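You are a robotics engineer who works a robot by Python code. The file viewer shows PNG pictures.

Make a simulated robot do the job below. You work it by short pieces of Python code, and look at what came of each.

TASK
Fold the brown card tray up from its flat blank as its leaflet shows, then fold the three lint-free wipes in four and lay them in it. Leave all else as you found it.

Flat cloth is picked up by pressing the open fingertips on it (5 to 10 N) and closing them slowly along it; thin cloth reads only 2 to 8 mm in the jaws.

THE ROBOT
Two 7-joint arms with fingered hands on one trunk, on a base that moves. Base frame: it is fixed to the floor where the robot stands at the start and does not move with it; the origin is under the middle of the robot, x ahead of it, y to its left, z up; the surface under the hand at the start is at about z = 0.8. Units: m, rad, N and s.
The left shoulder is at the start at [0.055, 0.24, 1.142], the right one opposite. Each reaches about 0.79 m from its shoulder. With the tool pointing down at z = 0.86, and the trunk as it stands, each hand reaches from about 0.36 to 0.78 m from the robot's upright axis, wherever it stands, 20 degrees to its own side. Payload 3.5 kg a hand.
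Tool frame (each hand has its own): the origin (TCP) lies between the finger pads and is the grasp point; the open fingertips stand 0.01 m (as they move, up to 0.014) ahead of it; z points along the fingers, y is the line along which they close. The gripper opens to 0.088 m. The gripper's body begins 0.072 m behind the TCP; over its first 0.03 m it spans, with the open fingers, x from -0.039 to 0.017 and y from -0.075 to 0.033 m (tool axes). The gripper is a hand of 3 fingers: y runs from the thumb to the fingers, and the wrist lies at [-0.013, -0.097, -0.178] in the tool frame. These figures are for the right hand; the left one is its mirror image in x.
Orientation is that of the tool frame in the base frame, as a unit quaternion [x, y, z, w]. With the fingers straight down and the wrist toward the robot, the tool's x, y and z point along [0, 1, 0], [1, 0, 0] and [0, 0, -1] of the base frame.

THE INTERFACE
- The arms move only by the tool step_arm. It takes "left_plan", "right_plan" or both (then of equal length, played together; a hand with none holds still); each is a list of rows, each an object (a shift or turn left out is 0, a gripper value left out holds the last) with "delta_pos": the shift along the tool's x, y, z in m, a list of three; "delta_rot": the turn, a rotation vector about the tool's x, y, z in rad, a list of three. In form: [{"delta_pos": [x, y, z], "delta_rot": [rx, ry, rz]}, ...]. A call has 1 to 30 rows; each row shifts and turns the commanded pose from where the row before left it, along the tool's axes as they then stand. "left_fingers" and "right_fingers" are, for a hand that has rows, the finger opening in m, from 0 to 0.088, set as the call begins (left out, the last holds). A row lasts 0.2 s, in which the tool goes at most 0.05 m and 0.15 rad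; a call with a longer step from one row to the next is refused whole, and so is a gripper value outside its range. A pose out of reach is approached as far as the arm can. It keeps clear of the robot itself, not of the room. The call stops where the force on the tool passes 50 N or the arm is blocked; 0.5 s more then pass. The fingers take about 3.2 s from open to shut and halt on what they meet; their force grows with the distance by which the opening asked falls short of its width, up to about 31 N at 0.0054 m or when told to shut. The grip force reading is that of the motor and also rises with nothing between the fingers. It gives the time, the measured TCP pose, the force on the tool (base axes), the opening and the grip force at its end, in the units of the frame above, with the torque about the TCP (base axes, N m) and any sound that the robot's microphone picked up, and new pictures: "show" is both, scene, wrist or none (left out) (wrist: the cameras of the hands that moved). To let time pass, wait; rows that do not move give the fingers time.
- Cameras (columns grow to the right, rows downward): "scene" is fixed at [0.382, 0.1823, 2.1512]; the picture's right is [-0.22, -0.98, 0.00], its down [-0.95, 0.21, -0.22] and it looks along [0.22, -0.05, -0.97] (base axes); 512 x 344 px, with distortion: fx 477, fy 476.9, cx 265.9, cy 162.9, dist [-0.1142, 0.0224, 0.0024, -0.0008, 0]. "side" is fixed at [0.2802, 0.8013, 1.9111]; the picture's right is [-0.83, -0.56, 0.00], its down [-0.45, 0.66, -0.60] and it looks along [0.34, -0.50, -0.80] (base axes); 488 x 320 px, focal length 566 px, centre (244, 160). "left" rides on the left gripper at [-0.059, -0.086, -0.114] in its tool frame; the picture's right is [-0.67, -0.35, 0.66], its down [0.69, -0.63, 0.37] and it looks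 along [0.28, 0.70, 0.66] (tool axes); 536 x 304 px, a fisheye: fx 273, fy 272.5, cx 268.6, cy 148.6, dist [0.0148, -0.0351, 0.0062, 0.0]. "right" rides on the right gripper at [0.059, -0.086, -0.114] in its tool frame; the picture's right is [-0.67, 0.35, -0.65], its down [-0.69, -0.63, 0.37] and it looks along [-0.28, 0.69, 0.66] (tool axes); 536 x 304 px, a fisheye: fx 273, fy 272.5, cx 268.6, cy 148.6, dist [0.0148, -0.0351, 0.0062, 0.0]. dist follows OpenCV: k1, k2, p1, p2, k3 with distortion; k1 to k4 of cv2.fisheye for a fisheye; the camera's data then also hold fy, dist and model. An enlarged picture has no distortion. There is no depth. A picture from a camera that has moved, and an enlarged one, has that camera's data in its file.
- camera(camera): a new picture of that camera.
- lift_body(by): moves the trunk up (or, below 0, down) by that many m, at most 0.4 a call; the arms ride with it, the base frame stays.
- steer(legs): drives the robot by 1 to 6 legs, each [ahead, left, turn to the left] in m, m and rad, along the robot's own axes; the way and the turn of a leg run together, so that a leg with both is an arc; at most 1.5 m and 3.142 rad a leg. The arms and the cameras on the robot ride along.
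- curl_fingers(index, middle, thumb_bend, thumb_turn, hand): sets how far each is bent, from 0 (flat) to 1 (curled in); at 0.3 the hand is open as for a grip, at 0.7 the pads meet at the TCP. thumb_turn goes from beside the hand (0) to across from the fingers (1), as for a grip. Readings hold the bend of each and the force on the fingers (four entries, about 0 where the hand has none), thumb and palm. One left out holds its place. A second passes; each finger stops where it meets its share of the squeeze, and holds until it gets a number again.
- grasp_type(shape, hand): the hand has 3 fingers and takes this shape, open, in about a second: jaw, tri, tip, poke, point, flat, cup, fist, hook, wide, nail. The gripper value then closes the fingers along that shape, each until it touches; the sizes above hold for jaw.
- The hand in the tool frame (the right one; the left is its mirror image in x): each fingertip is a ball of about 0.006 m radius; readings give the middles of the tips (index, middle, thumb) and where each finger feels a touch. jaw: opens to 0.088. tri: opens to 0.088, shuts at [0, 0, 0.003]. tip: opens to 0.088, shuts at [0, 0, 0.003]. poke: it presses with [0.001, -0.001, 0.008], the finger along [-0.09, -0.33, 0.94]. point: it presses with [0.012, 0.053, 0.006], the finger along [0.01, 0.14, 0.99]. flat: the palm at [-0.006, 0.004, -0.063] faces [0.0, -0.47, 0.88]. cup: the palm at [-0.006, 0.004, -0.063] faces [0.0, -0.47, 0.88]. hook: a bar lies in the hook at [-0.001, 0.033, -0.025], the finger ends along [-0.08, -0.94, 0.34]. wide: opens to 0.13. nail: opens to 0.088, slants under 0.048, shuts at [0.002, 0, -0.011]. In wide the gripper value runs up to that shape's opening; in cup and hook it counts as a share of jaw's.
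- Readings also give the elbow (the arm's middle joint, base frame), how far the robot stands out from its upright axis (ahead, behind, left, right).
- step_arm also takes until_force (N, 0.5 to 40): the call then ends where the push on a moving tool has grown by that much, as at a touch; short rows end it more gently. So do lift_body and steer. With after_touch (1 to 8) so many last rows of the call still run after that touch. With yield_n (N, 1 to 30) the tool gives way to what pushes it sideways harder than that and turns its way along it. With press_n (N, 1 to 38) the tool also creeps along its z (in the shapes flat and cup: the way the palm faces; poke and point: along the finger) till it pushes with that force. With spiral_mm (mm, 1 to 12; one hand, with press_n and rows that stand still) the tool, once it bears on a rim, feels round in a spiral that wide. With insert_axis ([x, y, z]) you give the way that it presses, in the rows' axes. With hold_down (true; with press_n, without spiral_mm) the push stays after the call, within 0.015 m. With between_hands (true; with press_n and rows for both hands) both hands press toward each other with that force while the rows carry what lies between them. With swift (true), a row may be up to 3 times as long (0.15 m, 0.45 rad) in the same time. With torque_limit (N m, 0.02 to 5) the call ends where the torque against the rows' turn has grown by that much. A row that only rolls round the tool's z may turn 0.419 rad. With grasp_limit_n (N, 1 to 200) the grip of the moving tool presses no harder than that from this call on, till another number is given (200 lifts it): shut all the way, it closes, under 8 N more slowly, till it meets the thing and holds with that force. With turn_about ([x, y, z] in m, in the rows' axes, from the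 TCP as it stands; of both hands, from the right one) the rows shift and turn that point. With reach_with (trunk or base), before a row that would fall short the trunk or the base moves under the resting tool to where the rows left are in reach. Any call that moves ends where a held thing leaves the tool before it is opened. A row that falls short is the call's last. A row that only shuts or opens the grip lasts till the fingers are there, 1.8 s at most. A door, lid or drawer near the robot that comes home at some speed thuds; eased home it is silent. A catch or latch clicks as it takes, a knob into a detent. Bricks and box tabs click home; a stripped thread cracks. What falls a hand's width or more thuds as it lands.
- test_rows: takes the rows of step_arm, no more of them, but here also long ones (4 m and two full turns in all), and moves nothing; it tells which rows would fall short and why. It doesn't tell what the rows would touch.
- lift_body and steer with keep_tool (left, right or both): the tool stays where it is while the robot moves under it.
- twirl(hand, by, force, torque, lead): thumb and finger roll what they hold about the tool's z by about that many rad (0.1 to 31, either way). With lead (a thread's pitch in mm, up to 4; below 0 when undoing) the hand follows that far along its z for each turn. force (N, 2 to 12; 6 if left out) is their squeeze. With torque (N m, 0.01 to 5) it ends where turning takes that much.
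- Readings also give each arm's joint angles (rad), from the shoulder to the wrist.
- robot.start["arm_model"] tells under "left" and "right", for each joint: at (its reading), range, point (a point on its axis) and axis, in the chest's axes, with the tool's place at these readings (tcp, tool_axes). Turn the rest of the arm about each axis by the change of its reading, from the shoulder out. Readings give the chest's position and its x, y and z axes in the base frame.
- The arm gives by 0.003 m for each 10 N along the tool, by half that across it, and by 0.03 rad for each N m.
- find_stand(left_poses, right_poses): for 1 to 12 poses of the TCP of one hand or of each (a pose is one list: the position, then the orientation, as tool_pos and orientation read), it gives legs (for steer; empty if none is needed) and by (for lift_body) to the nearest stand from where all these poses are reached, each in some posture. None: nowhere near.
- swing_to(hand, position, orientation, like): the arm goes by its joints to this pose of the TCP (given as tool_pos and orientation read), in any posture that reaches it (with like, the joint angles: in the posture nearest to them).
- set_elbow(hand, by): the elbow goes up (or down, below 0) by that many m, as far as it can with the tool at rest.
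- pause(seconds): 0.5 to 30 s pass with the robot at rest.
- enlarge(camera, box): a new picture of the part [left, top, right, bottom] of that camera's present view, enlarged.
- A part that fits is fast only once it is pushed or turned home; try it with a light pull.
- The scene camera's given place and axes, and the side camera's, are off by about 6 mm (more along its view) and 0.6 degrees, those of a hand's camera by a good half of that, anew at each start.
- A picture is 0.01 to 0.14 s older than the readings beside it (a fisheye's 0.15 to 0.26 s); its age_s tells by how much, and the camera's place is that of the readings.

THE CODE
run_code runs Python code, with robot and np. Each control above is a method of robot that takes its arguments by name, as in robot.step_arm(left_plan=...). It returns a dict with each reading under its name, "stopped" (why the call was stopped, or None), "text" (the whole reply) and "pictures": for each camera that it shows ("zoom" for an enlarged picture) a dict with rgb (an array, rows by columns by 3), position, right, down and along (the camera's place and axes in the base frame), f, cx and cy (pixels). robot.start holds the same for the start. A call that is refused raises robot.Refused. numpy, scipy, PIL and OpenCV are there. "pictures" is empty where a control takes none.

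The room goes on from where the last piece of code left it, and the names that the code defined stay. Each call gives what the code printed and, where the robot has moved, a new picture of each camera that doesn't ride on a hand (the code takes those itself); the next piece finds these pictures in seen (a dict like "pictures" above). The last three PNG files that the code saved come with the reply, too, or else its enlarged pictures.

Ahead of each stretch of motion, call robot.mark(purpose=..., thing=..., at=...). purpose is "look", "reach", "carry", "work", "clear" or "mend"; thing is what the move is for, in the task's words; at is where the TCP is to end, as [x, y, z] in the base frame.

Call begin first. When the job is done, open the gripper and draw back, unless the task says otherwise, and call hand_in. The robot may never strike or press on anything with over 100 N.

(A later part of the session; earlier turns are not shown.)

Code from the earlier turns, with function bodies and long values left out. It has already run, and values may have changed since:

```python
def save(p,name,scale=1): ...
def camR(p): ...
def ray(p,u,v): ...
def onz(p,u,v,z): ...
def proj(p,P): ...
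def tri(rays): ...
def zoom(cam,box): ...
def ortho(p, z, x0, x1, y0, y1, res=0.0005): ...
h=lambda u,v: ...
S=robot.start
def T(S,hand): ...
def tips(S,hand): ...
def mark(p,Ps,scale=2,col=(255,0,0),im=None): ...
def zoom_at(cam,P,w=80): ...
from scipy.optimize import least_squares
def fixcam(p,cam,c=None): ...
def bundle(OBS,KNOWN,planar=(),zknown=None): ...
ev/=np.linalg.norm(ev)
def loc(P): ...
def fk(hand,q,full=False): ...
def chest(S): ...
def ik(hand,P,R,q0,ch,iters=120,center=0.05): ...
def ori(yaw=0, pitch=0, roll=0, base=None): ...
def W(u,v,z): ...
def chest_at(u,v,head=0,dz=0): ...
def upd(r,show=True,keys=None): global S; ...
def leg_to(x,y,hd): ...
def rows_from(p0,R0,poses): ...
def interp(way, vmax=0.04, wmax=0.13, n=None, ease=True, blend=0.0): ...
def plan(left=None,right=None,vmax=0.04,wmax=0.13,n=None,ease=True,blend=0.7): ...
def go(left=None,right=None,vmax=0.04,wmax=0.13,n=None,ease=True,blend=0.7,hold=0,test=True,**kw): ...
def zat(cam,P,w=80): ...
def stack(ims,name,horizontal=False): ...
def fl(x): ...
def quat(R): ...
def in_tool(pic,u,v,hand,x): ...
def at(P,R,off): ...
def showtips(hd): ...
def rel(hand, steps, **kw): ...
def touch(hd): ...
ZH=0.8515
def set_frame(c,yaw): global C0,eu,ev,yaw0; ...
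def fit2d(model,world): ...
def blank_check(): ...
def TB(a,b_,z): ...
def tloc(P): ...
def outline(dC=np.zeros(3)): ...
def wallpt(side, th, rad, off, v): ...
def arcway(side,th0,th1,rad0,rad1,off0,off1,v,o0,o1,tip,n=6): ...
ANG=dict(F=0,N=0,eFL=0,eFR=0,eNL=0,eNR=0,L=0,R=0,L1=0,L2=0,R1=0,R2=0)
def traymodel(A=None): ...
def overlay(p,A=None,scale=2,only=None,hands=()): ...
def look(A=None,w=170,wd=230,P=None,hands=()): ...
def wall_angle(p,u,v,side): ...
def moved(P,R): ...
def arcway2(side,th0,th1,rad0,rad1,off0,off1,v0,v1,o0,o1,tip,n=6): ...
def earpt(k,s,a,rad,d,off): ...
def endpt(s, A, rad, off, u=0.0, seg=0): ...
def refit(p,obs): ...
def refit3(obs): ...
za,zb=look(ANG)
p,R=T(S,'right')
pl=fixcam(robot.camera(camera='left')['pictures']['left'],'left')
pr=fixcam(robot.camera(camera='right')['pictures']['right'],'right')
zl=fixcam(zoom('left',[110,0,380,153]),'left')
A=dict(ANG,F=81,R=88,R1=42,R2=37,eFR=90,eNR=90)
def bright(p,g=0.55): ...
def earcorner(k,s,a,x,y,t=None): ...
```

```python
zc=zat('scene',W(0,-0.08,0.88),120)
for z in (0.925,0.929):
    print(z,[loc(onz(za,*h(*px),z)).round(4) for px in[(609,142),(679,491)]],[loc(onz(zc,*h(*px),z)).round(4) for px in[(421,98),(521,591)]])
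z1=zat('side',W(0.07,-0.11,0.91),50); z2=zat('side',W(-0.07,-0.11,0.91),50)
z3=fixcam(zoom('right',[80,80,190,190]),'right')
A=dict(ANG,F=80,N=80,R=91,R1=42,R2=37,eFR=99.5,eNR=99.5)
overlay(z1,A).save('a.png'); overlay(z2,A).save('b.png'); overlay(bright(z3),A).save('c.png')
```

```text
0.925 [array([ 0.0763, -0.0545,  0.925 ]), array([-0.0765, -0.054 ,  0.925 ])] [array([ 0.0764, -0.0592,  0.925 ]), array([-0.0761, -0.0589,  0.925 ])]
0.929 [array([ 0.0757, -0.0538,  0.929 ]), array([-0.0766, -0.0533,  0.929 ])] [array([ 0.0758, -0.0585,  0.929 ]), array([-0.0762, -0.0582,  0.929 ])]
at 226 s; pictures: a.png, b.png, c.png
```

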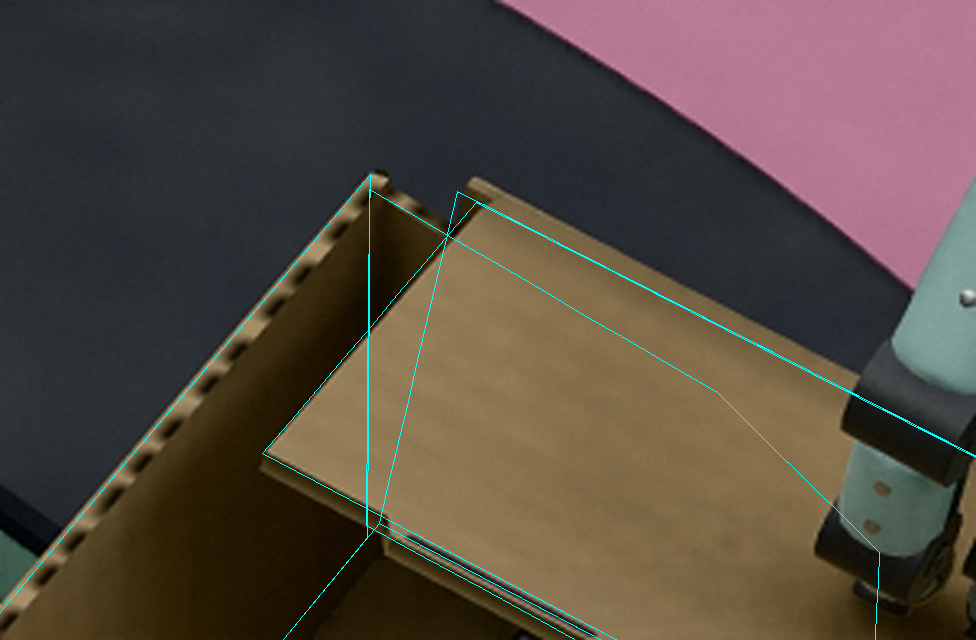

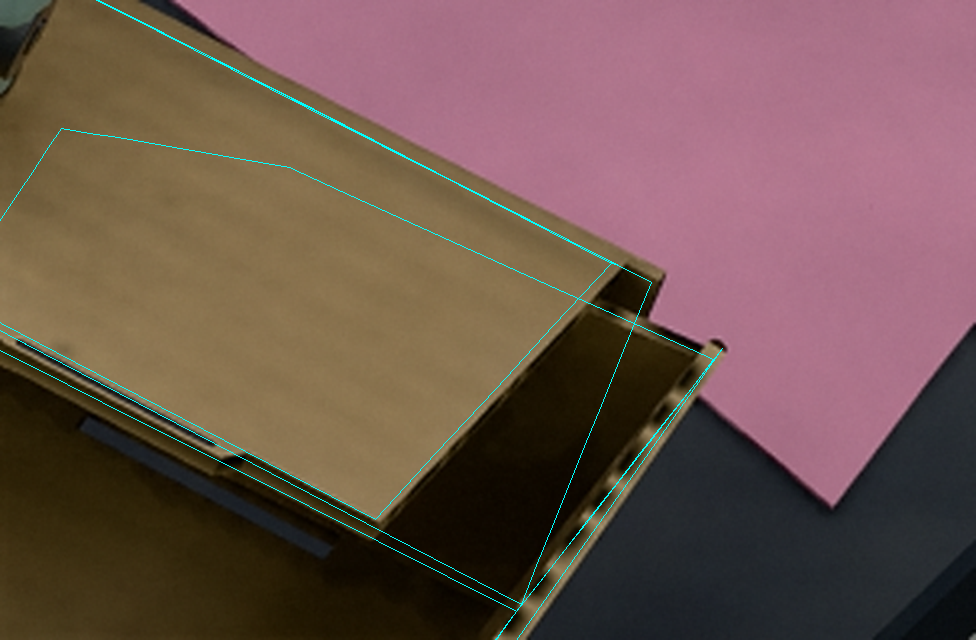

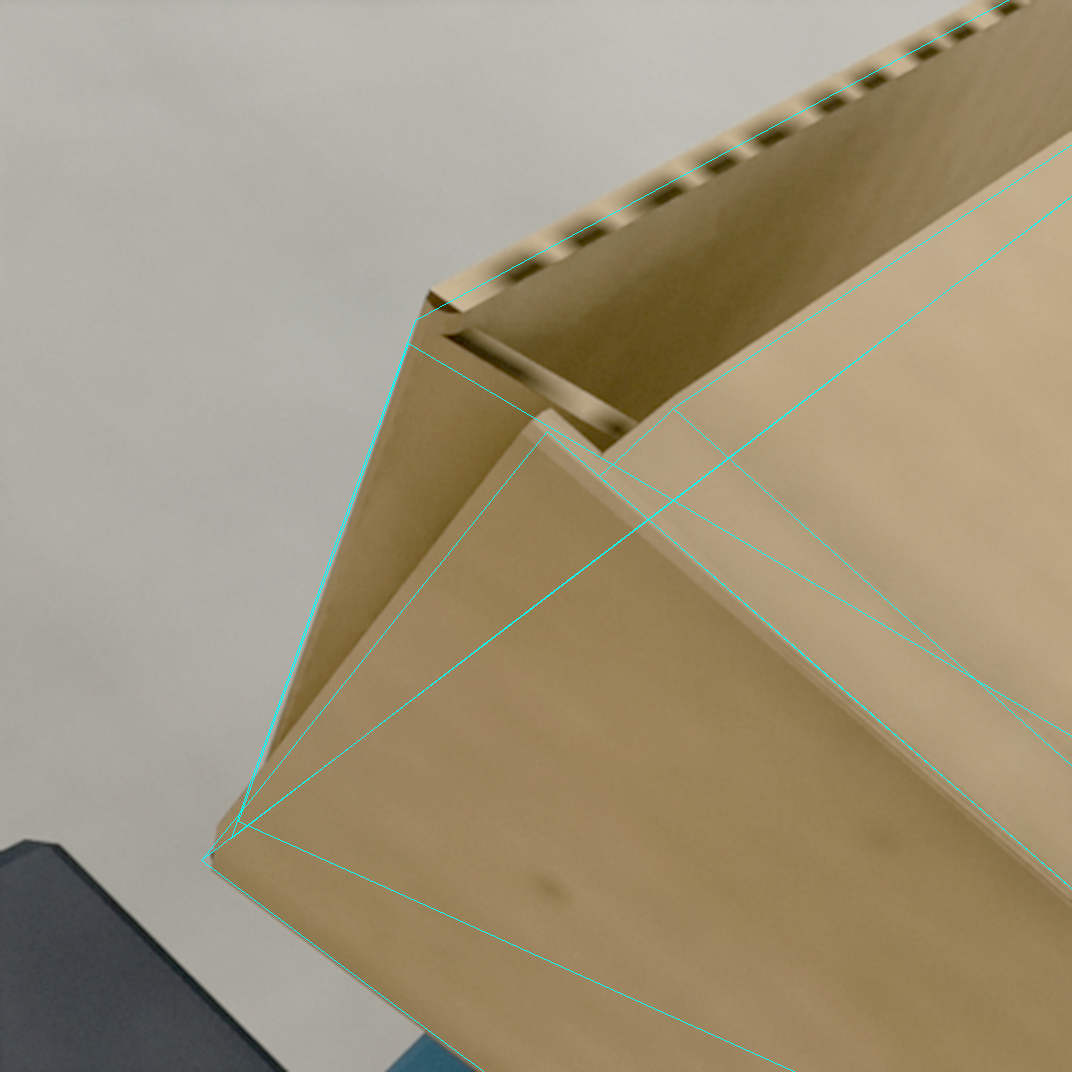

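```python
ANG.update(F=80,N=80)
ft=np.array(S['right_fingertips']); oF=(ft[0]+ft[1])/2; oT=ft[2]; print(ft, [loc(x).round(4) for x in tips(S,'right')])
def fpos(phi,rad=0.035,hv=-0.1175,hz=0.9155,off=0.0075,s=1):
    a=np.radians(phi); return W(0,s*(hv+rad*np.cos(a)+off*np.sin(a)),hz-rad*np.sin(a)+off*np.cos(a))
wp=[at(fpos(0,0.033),ori(90,10),oF),at(fpos(22,0.034),ori(90,7),oF),at(fpos(42,0.036),ori(90,4),oF)]
for P,R in wp: print(loc(P).round(4),'thumb',loc(P+R@oT).round(4))
robot.mark(purpose='work',thing='right inner wall of the card tray',at=fl(wp[-1][0]))
go(right=wp,vmax=0.004,until_force=16)
print(touch('right'),[loc(x).round(4) for x in tips(S,'right')])
zl=fixcam(zoom('left',[110,0,380,153]),'left'); pr=fixcam(robot.camera(camera='right')['pictures']['right'],'right')
A=dict(ANG,F=87,N=87,R=90,R1=66,R2=66,eFR=90,eNR=90)
overlay(bright(zl),A).save('a.png'); overlay(pr,A).save('b.png')
overlay(zat('side',W(0,-0.08,0.88),150),A).save('c.png')
```

```text
[[ 0.0047  0.0257  0.0037]
 [-0.0097  0.0275  0.0032]
 [ 0.0002 -0.0275  0.0025]] [array([-0.0072, -0.0887,  0.9304]), array([ 0.0072, -0.087 ,  0.9313]), array([-0.0025, -0.141 ,  0.9205])]
[-0.0025 -0.1113  0.9218] thumb [-0.0027 -0.1379  0.9145]
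[-0.0025 -0.11    0.9099] thumb [-0.0027 -0.137   0.9041]
[-0.0025 -0.1125  0.8986] thumb [-0.0027 -0.1398  0.8942]
t=228.0 stopped=None
  left loc [-0.0007  0.0333  0.863 ] F [-0.6, 0.2, 14.5] gap 0.0134 ff [6.6, 0.1, 0.1, 0.1, 7.3, 0.0] q [ 1.92  0.63 -2.19  1.45 -0.36  0.33  2.03]
  right loc [-0.0022 -0.1122  0.8997] F [-1.7, 1.3, 5.6] gap 0.0425 ff [0.5, 4.0, 0.0, 0.0, 0.0, 0.0] q [ 1.04  0.56 -0.46  1.24  2.08 -1.84 -0.5 ]
  > right joints allow a turn about the tool's z of: [2.967, -1.047]
[[-0.007, -0.0878, 0.8946], [0.0081, -0.0844, 0.8921], None] [array([-0.0067, -0.0847,  0.8985]), array([ 0.0069, -0.0844,  0.898 ]), array([-0.0025, -0.1395,  0.8952])]
at 228 s; pictures: scene, side, a.png, b.png, c.png
```

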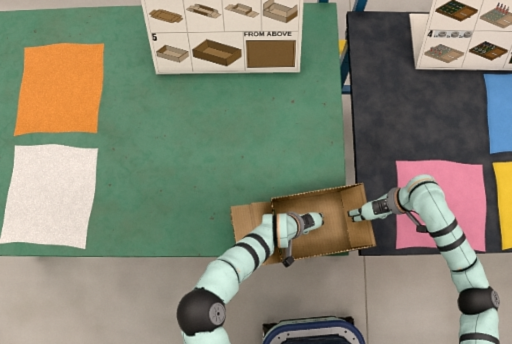

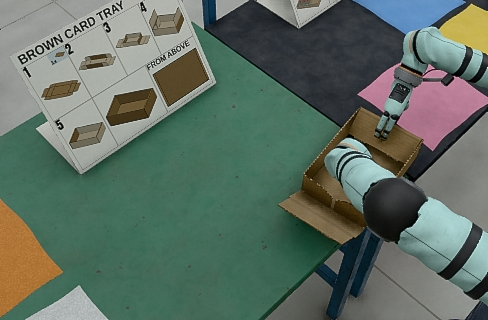

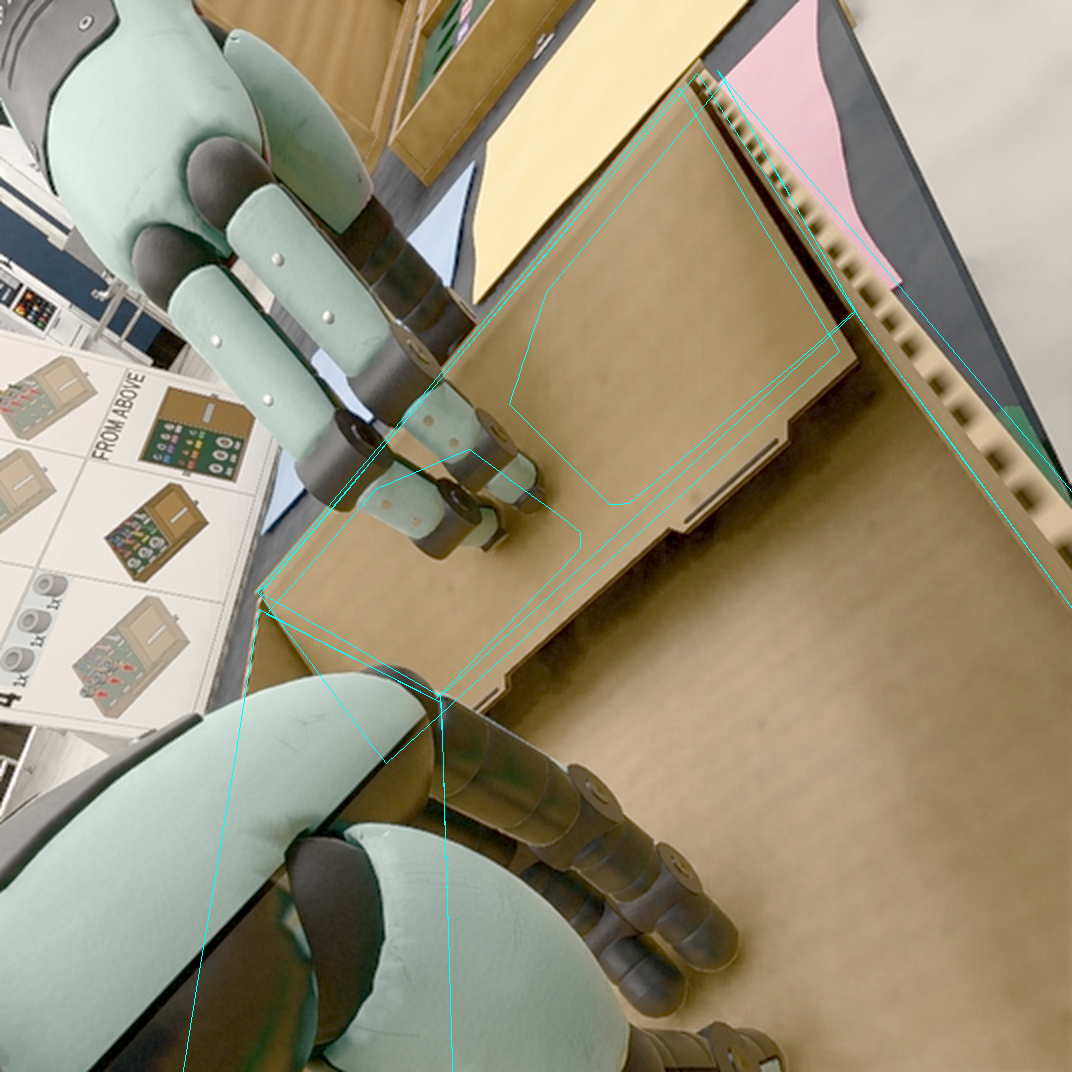

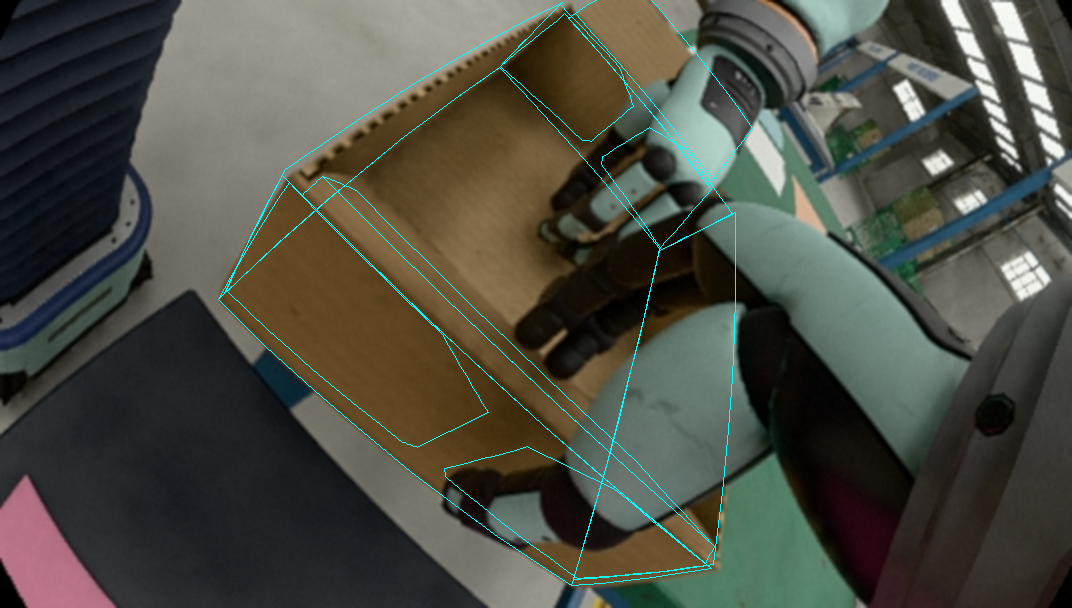

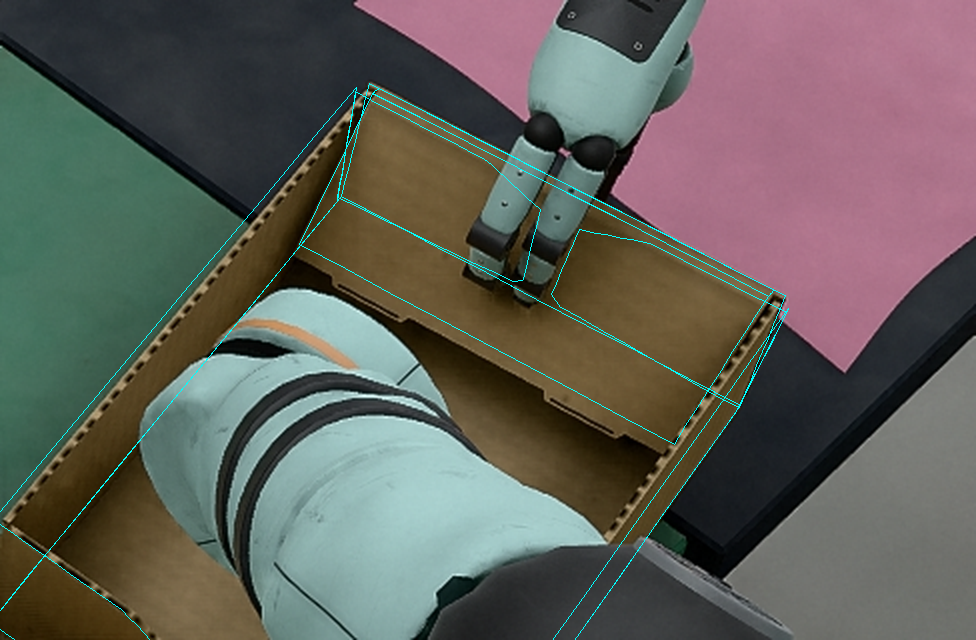

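```python
P1=W(-0.0025,-0.1135,0.8895); 
robot.mark(purpose='work',thing='right inner wall of the card tray',at=fl(W(-0.0025,-0.120,0.882)))
go(right=[(P1,ori(90,2))],n=4,right_fingers=0.028,until_force=18)
print(touch('right'),[loc(x).round(4) for x in tips(S,'right')])
zl=fixcam(zoom('left',[110,0,380,153]),'left'); pr=fixcam(robot.camera(camera='right')['pictures']['right'],'right')
ANG.update(F=90,N=90)
A=dict(ANG,R=90,R1=75,R2=75,eFR=90,eNR=90)
overlay(bright(zl),A).save('a.png'); overlay(pr,A).save('b.png')
overlay(zat('scene',W(0,-0.08,0.88),120),A).save('c.png')
```

```text
t=229.2 stopped=None
  left loc [-0.0002  0.0338  0.8628] F [-0.3, 0.7, 14.6] gap 0.0146 ff [7.2, 0.0, 0.0, 0.1, 7.0, 0.0] q [ 1.92  0.63 -2.19  1.45 -0.36  0.33  2.03]
  right loc [-0.0027 -0.1126  0.8885] F [1.0, 1.5, 3.7] gap 0.0359 ff [3.1, 0.7, 0.1, 0.0, 0.0, 0.0] q [ 1.04  0.55 -0.49  1.22  2.05 -1.84 -0.5 ]
  > right joints allow a turn about the tool's z of: [2.967, -1.047]
[[-0.008, -0.0912, 0.8834], [0.0064, -0.0912, 0.8849], None] [array([-0.0077, -0.0887,  0.8855]), array([ 0.0061, -0.0862,  0.8865]), array([-0.0029, -0.1303,  0.8869])]
at 230 s; pictures: scene, side, a.png, b.png, c.png
```

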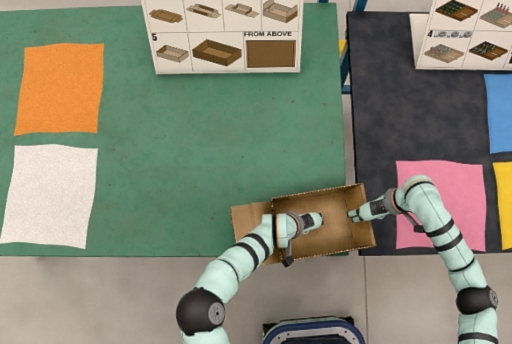

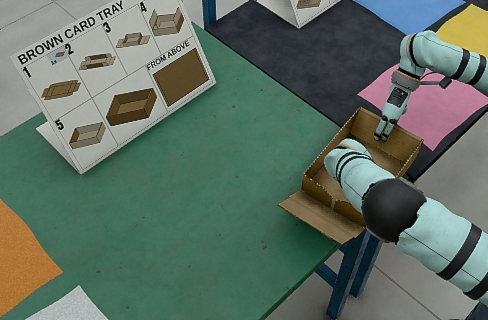

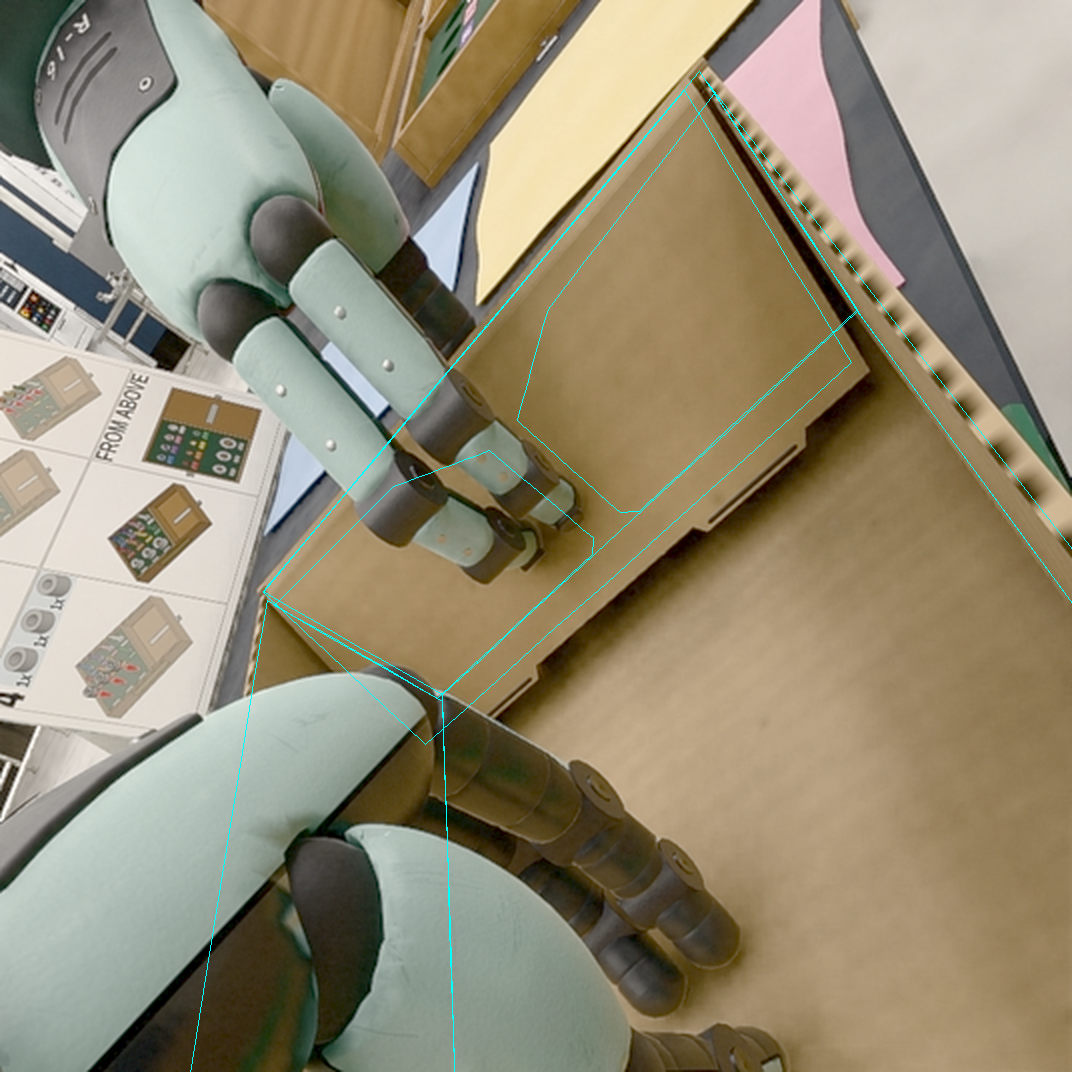

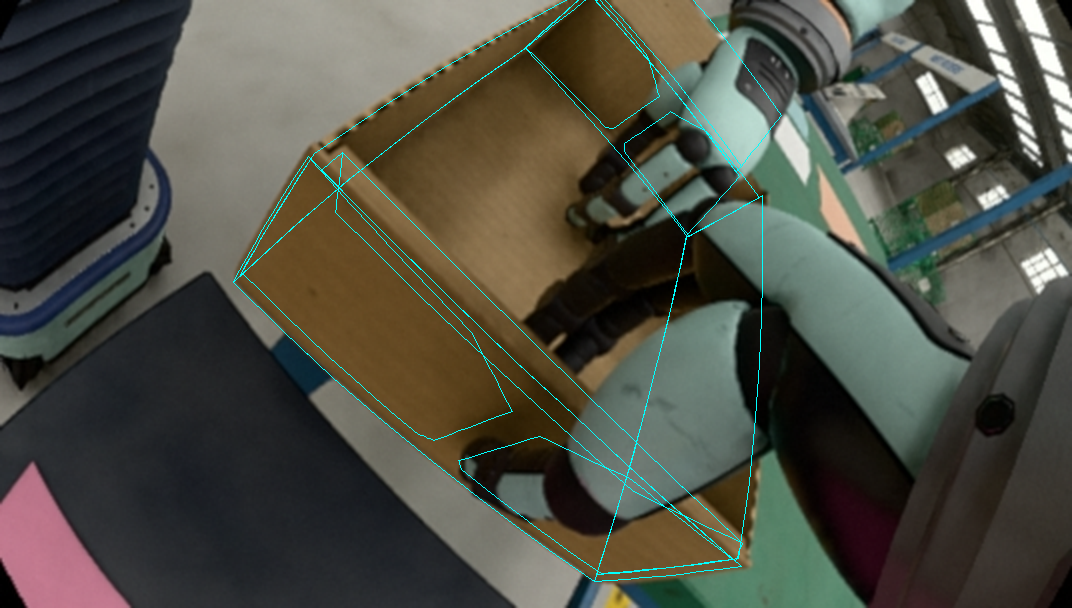

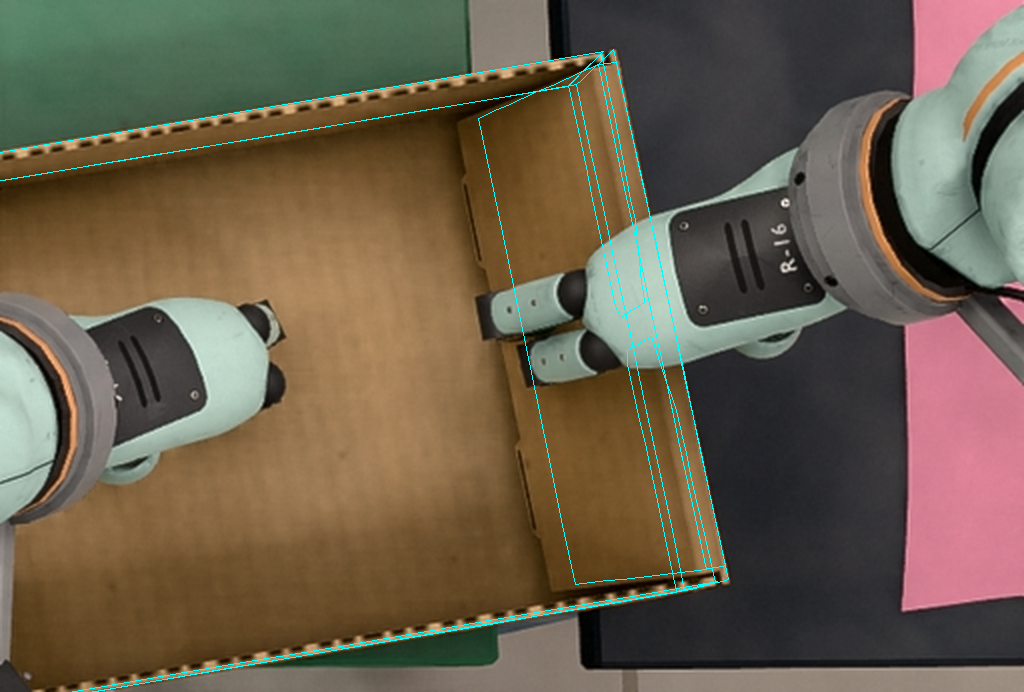

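```python
r=rel('right',[(0,0,0),(0,0,0),(0,-0.001,-0.0005),(0,-0.0015,-0.001),(0,-0.0015,-0.001),(0,-0.0015,-0.001),(0,-0.001,-0.0005),(0,0,0),(0,0,0),(0,0,0)],right_fingers=0,grasp_limit_n=20)
print(touch('right'),[loc(x).round(4) for x in tips(S,'right')])
zl=fixcam(zoom('left',[110,0,380,153]),'left'); pr=fixcam(robot.camera(camera='right')['pictures']['right'],'right')
A=dict(ANG,R=90,R1=90,R2=90,eFR=90,eNR=90)
overlay(bright(zl),A).save('a.png'); overlay(pr,A).save('b.png')
overlay(zat('side',W(0,-0.08,0.88),150),A).save('c.png')
```

```text
t=231.8 stopped=stopped in row 6 (right hand): the held thing left the tool; the commanded pose is now the measured one
  left loc [-0.0005  0.0339  0.863 ] F [-1.5, 0.8, 15.0] gap 0.014 ff [3.5, 0.1, 0.0, 0.1, 11.2, 0.1] q [ 1.92  0.63 -2.19  1.45 -0.36  0.33  2.03]
  right loc [-0.0025 -0.1148  0.8871] F [0.2, 2.3, 0.6] gap 0.0305 ff [2.8, 0.8, 0.0, 0.1, 0.0, 0.0] q [ 1.04  0.56 -0.49  1.22  2.05 -1.84 -0.51]
  > right joints allow a turn about the tool's z of: [2.967, -1.047]
  > stopped in row 6 (right hand): the held thing left the tool; the commanded pose is now the measured one
[[-0.0067, -0.096, 0.8825], [0.0058, -0.0961, 0.8828], None] [array([-0.008 , -0.0921,  0.8848]), array([ 0.0061, -0.0914,  0.8841]), array([-0.0029, -0.1296,  0.8865])]
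at 232 s; pictures: scene, side, a.png, b.png, c.png
```

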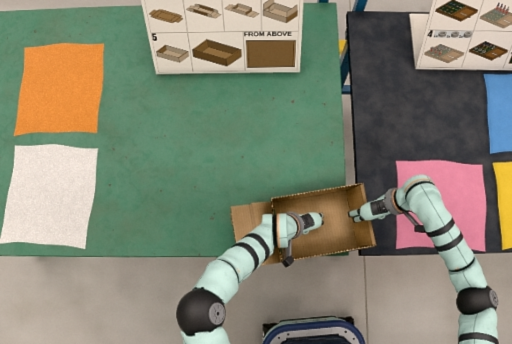

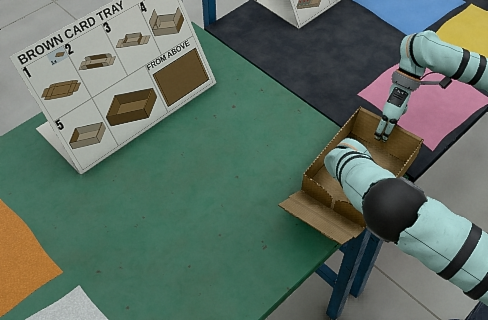

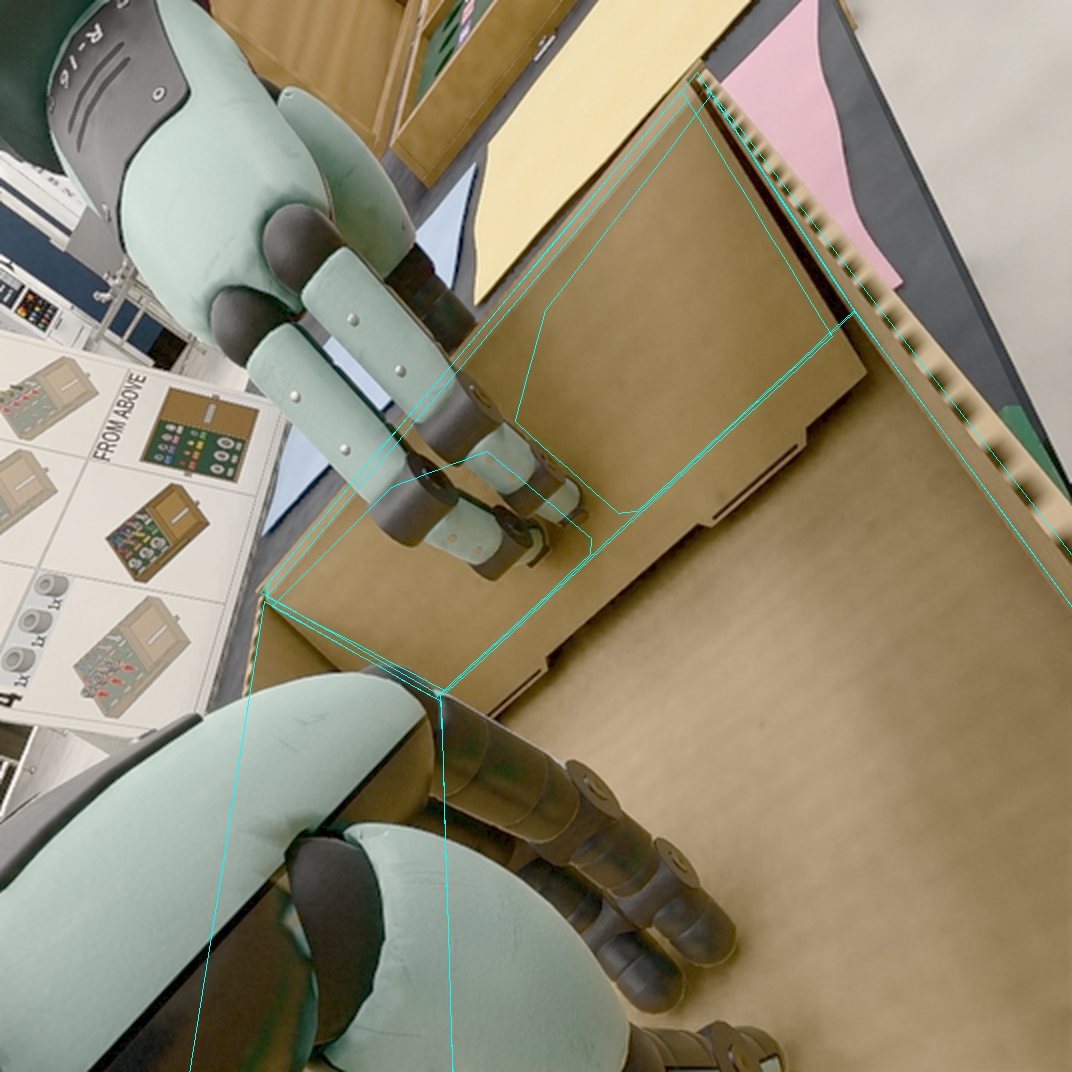

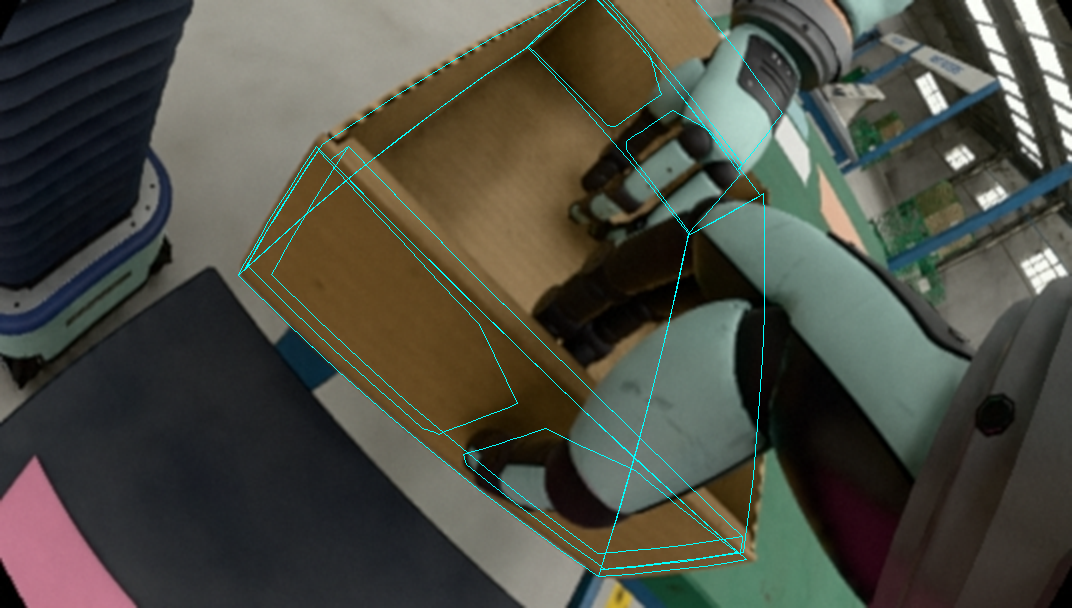

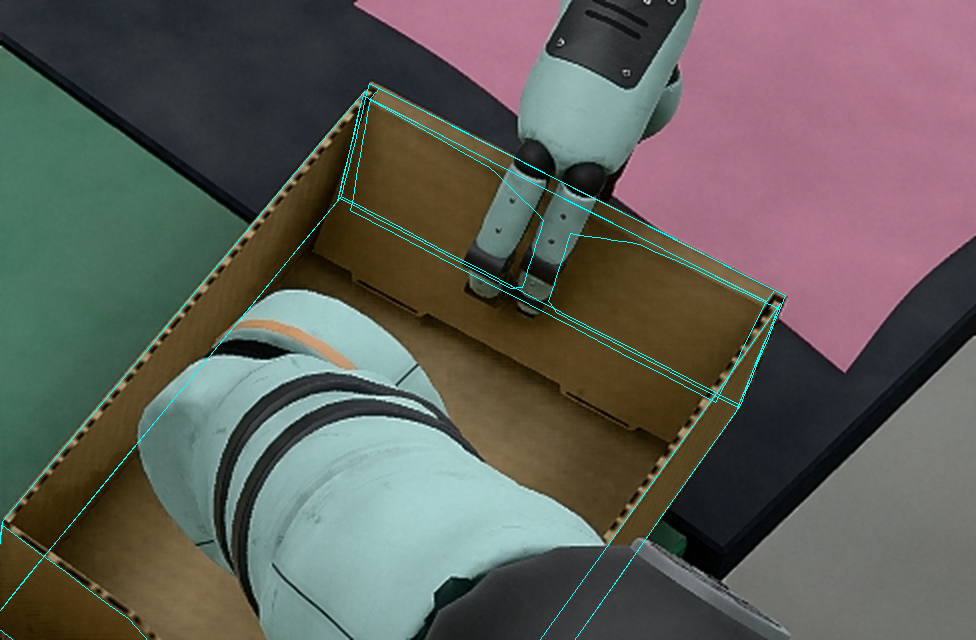

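```python
r=rel('right',[(0,-0.0045,-0.002)]+[(0,0,0)]*10,right_fingers=0,grasp_limit_n=25)
print(touch('right'),[loc(x).round(4) for x in tips(S,'right')], S['right_finger_force'])
def views_R():
    zl=fixcam(zoom('left',[110,0,380,153]),'left'); pr=fixcam(robot.camera(camera='right')['pictures']['right'],'right')
    save(bright(zl),'a.png',2); save(pr,'b.png',2)
    save(bright(zat('side',W(0,-0.08,0.88),130),0.7),'c.png',2)
views_R()
```

```text
t=233.2 stopped=stopped in row 3 (right hand): the held thing left the tool; the commanded pose is now the measured one
  left loc [-0.0005  0.0336  0.863 ] F [-1.1, 0.1, 15.7] gap 0.0146 ff [6.3, 0.1, 0.0, 0.0, 8.8, 0.0] q [ 1.92  0.63 -2.19  1.45 -0.36  0.33  2.03]
  right loc [-0.0024 -0.1178  0.8852] F [0.8, 3.7, 0.7] gap 0.0254 ff [5.1, 2.5, 0.1, 0.1, 3.3, 0.0] q [ 1.04  0.56 -0.49  1.21  2.06 -1.84 -0.52]
  > right joints allow a turn about the tool's z of: [2.967, -1.047]
  > stopped in row 3 (right hand): the held thing left the tool; the commanded pose is now the measured one
[[-0.0077, -0.1019, 0.8819], [0.0061, -0.102, 0.8813], [-0.0028, -0.1225, 0.884]] [array([-0.0077, -0.098 ,  0.8835]), array([ 0.0067, -0.0975,  0.8827]), array([-0.0034, -0.1283,  0.8854])] 12.3
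at 233 s; pictures: scene, side, a.png, b.png, c.png
```

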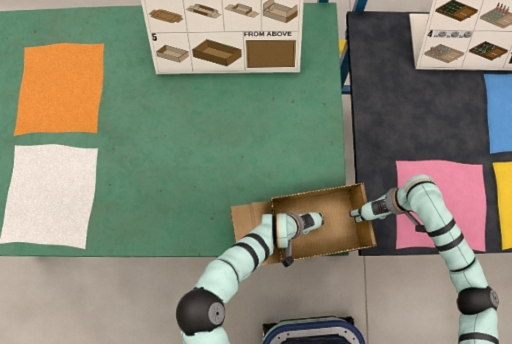

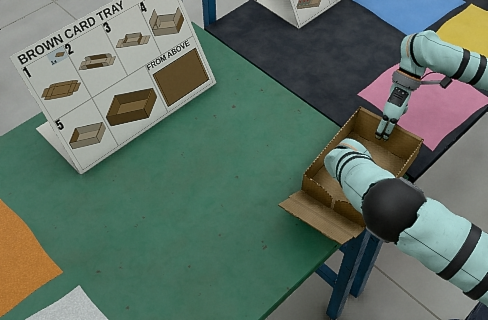

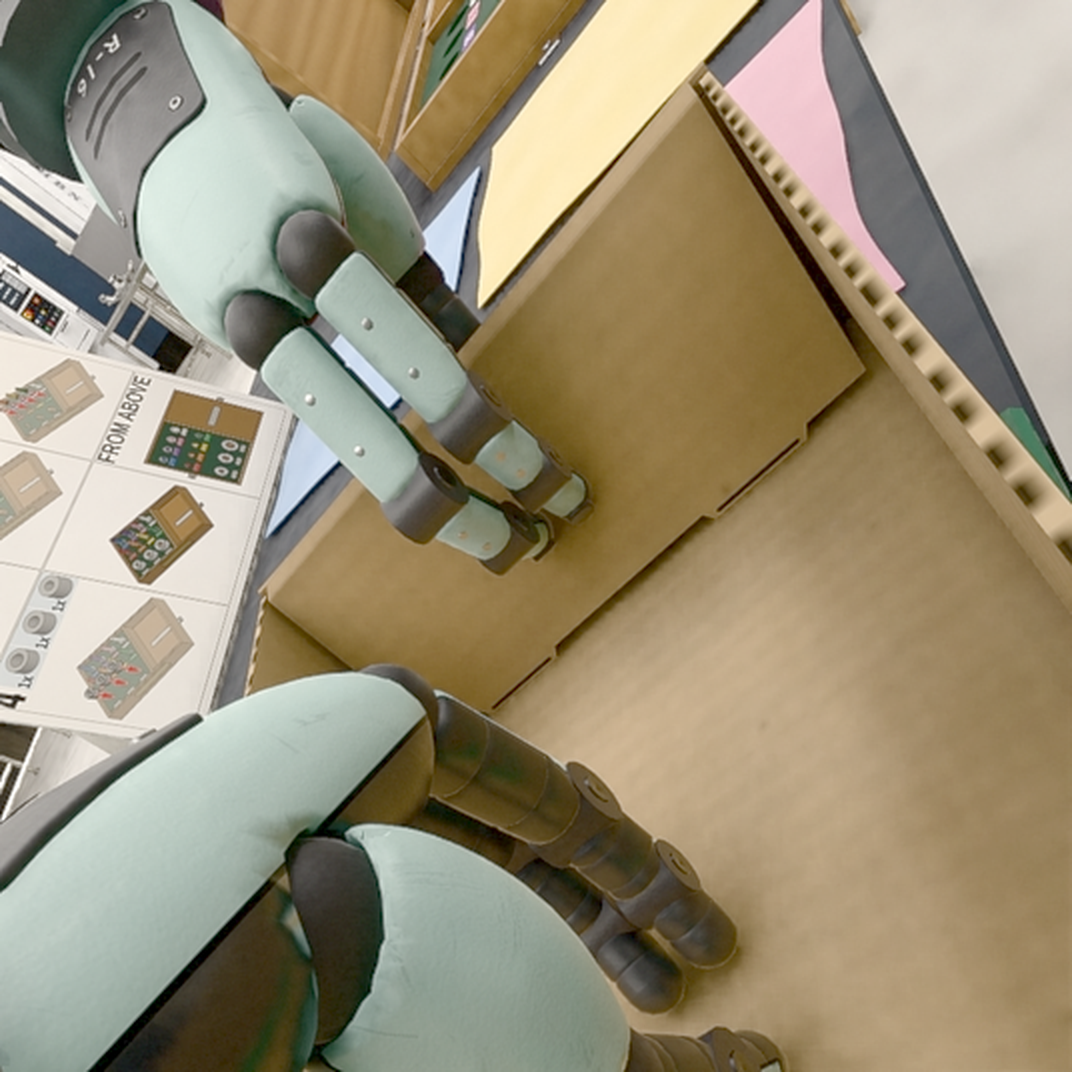

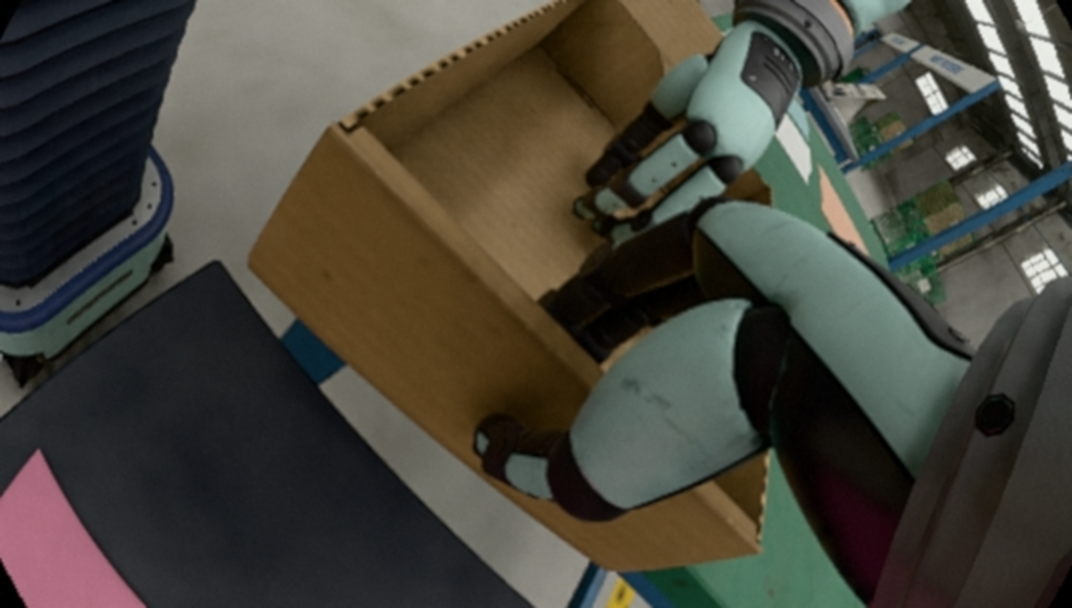

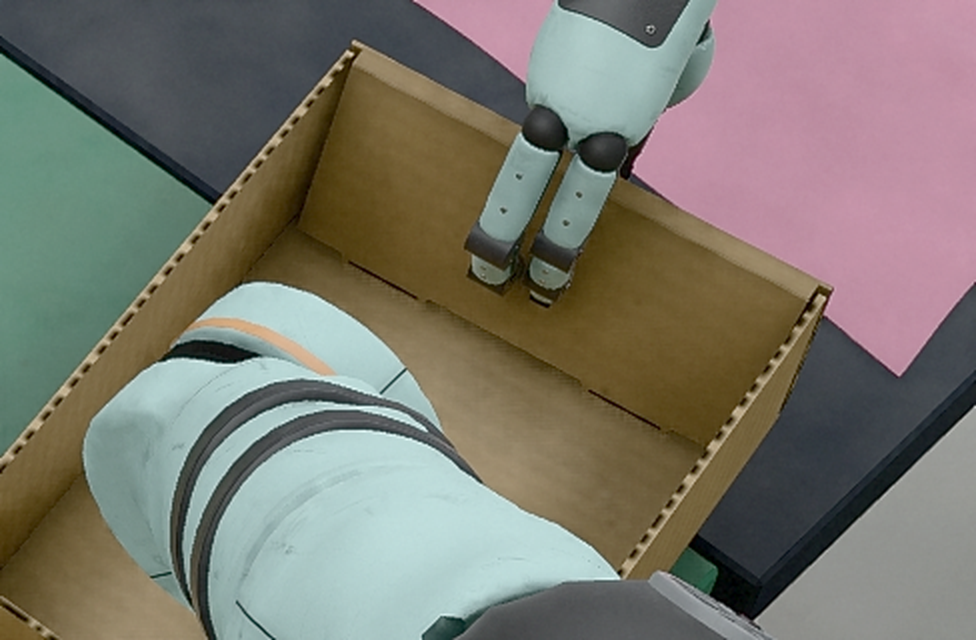

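```python
r=rel('right',[(0,0,0)]*10,right_fingers=0,grasp_limit_n=200)
print(touch('right'),[loc(x).round(4) for x in tips(S,'right')], S['right_finger_force'])
views_R()
```

```text
t=235.7 stopped=None
  left loc [-0.0006  0.0334  0.8631] F [0.6, 0.9, 15.3] gap 0.0145 ff [9.4, 0.1, 0.0, 0.2, 5.1, 0.0] q [ 1.92  0.63 -2.19  1.45 -0.36  0.33  2.03]
  right loc [-0.0031 -0.1186  0.8856] F [-1.5, 1.7, 2.7] gap 0.0188 ff [17.0, 9.1, 0.0, 0.0, 24.3, 0.1] q [ 1.04  0.56 -0.48  1.22  2.06 -1.85 -0.52]
  > right joints allow a turn about the tool's z of: [2.967, -1.047]
[[-0.0047, -0.1029, 0.882], [0.0061, -0.1035, 0.881], [-0.0032, -0.1237, 0.8841]] [array([-0.0052, -0.0997,  0.8826]), array([ 0.0074, -0.1   ,  0.883 ]), array([-0.0027, -0.1262,  0.8848])] 31.1
at 236 s; pictures: scene, side, a.png, b.png, c.png
```

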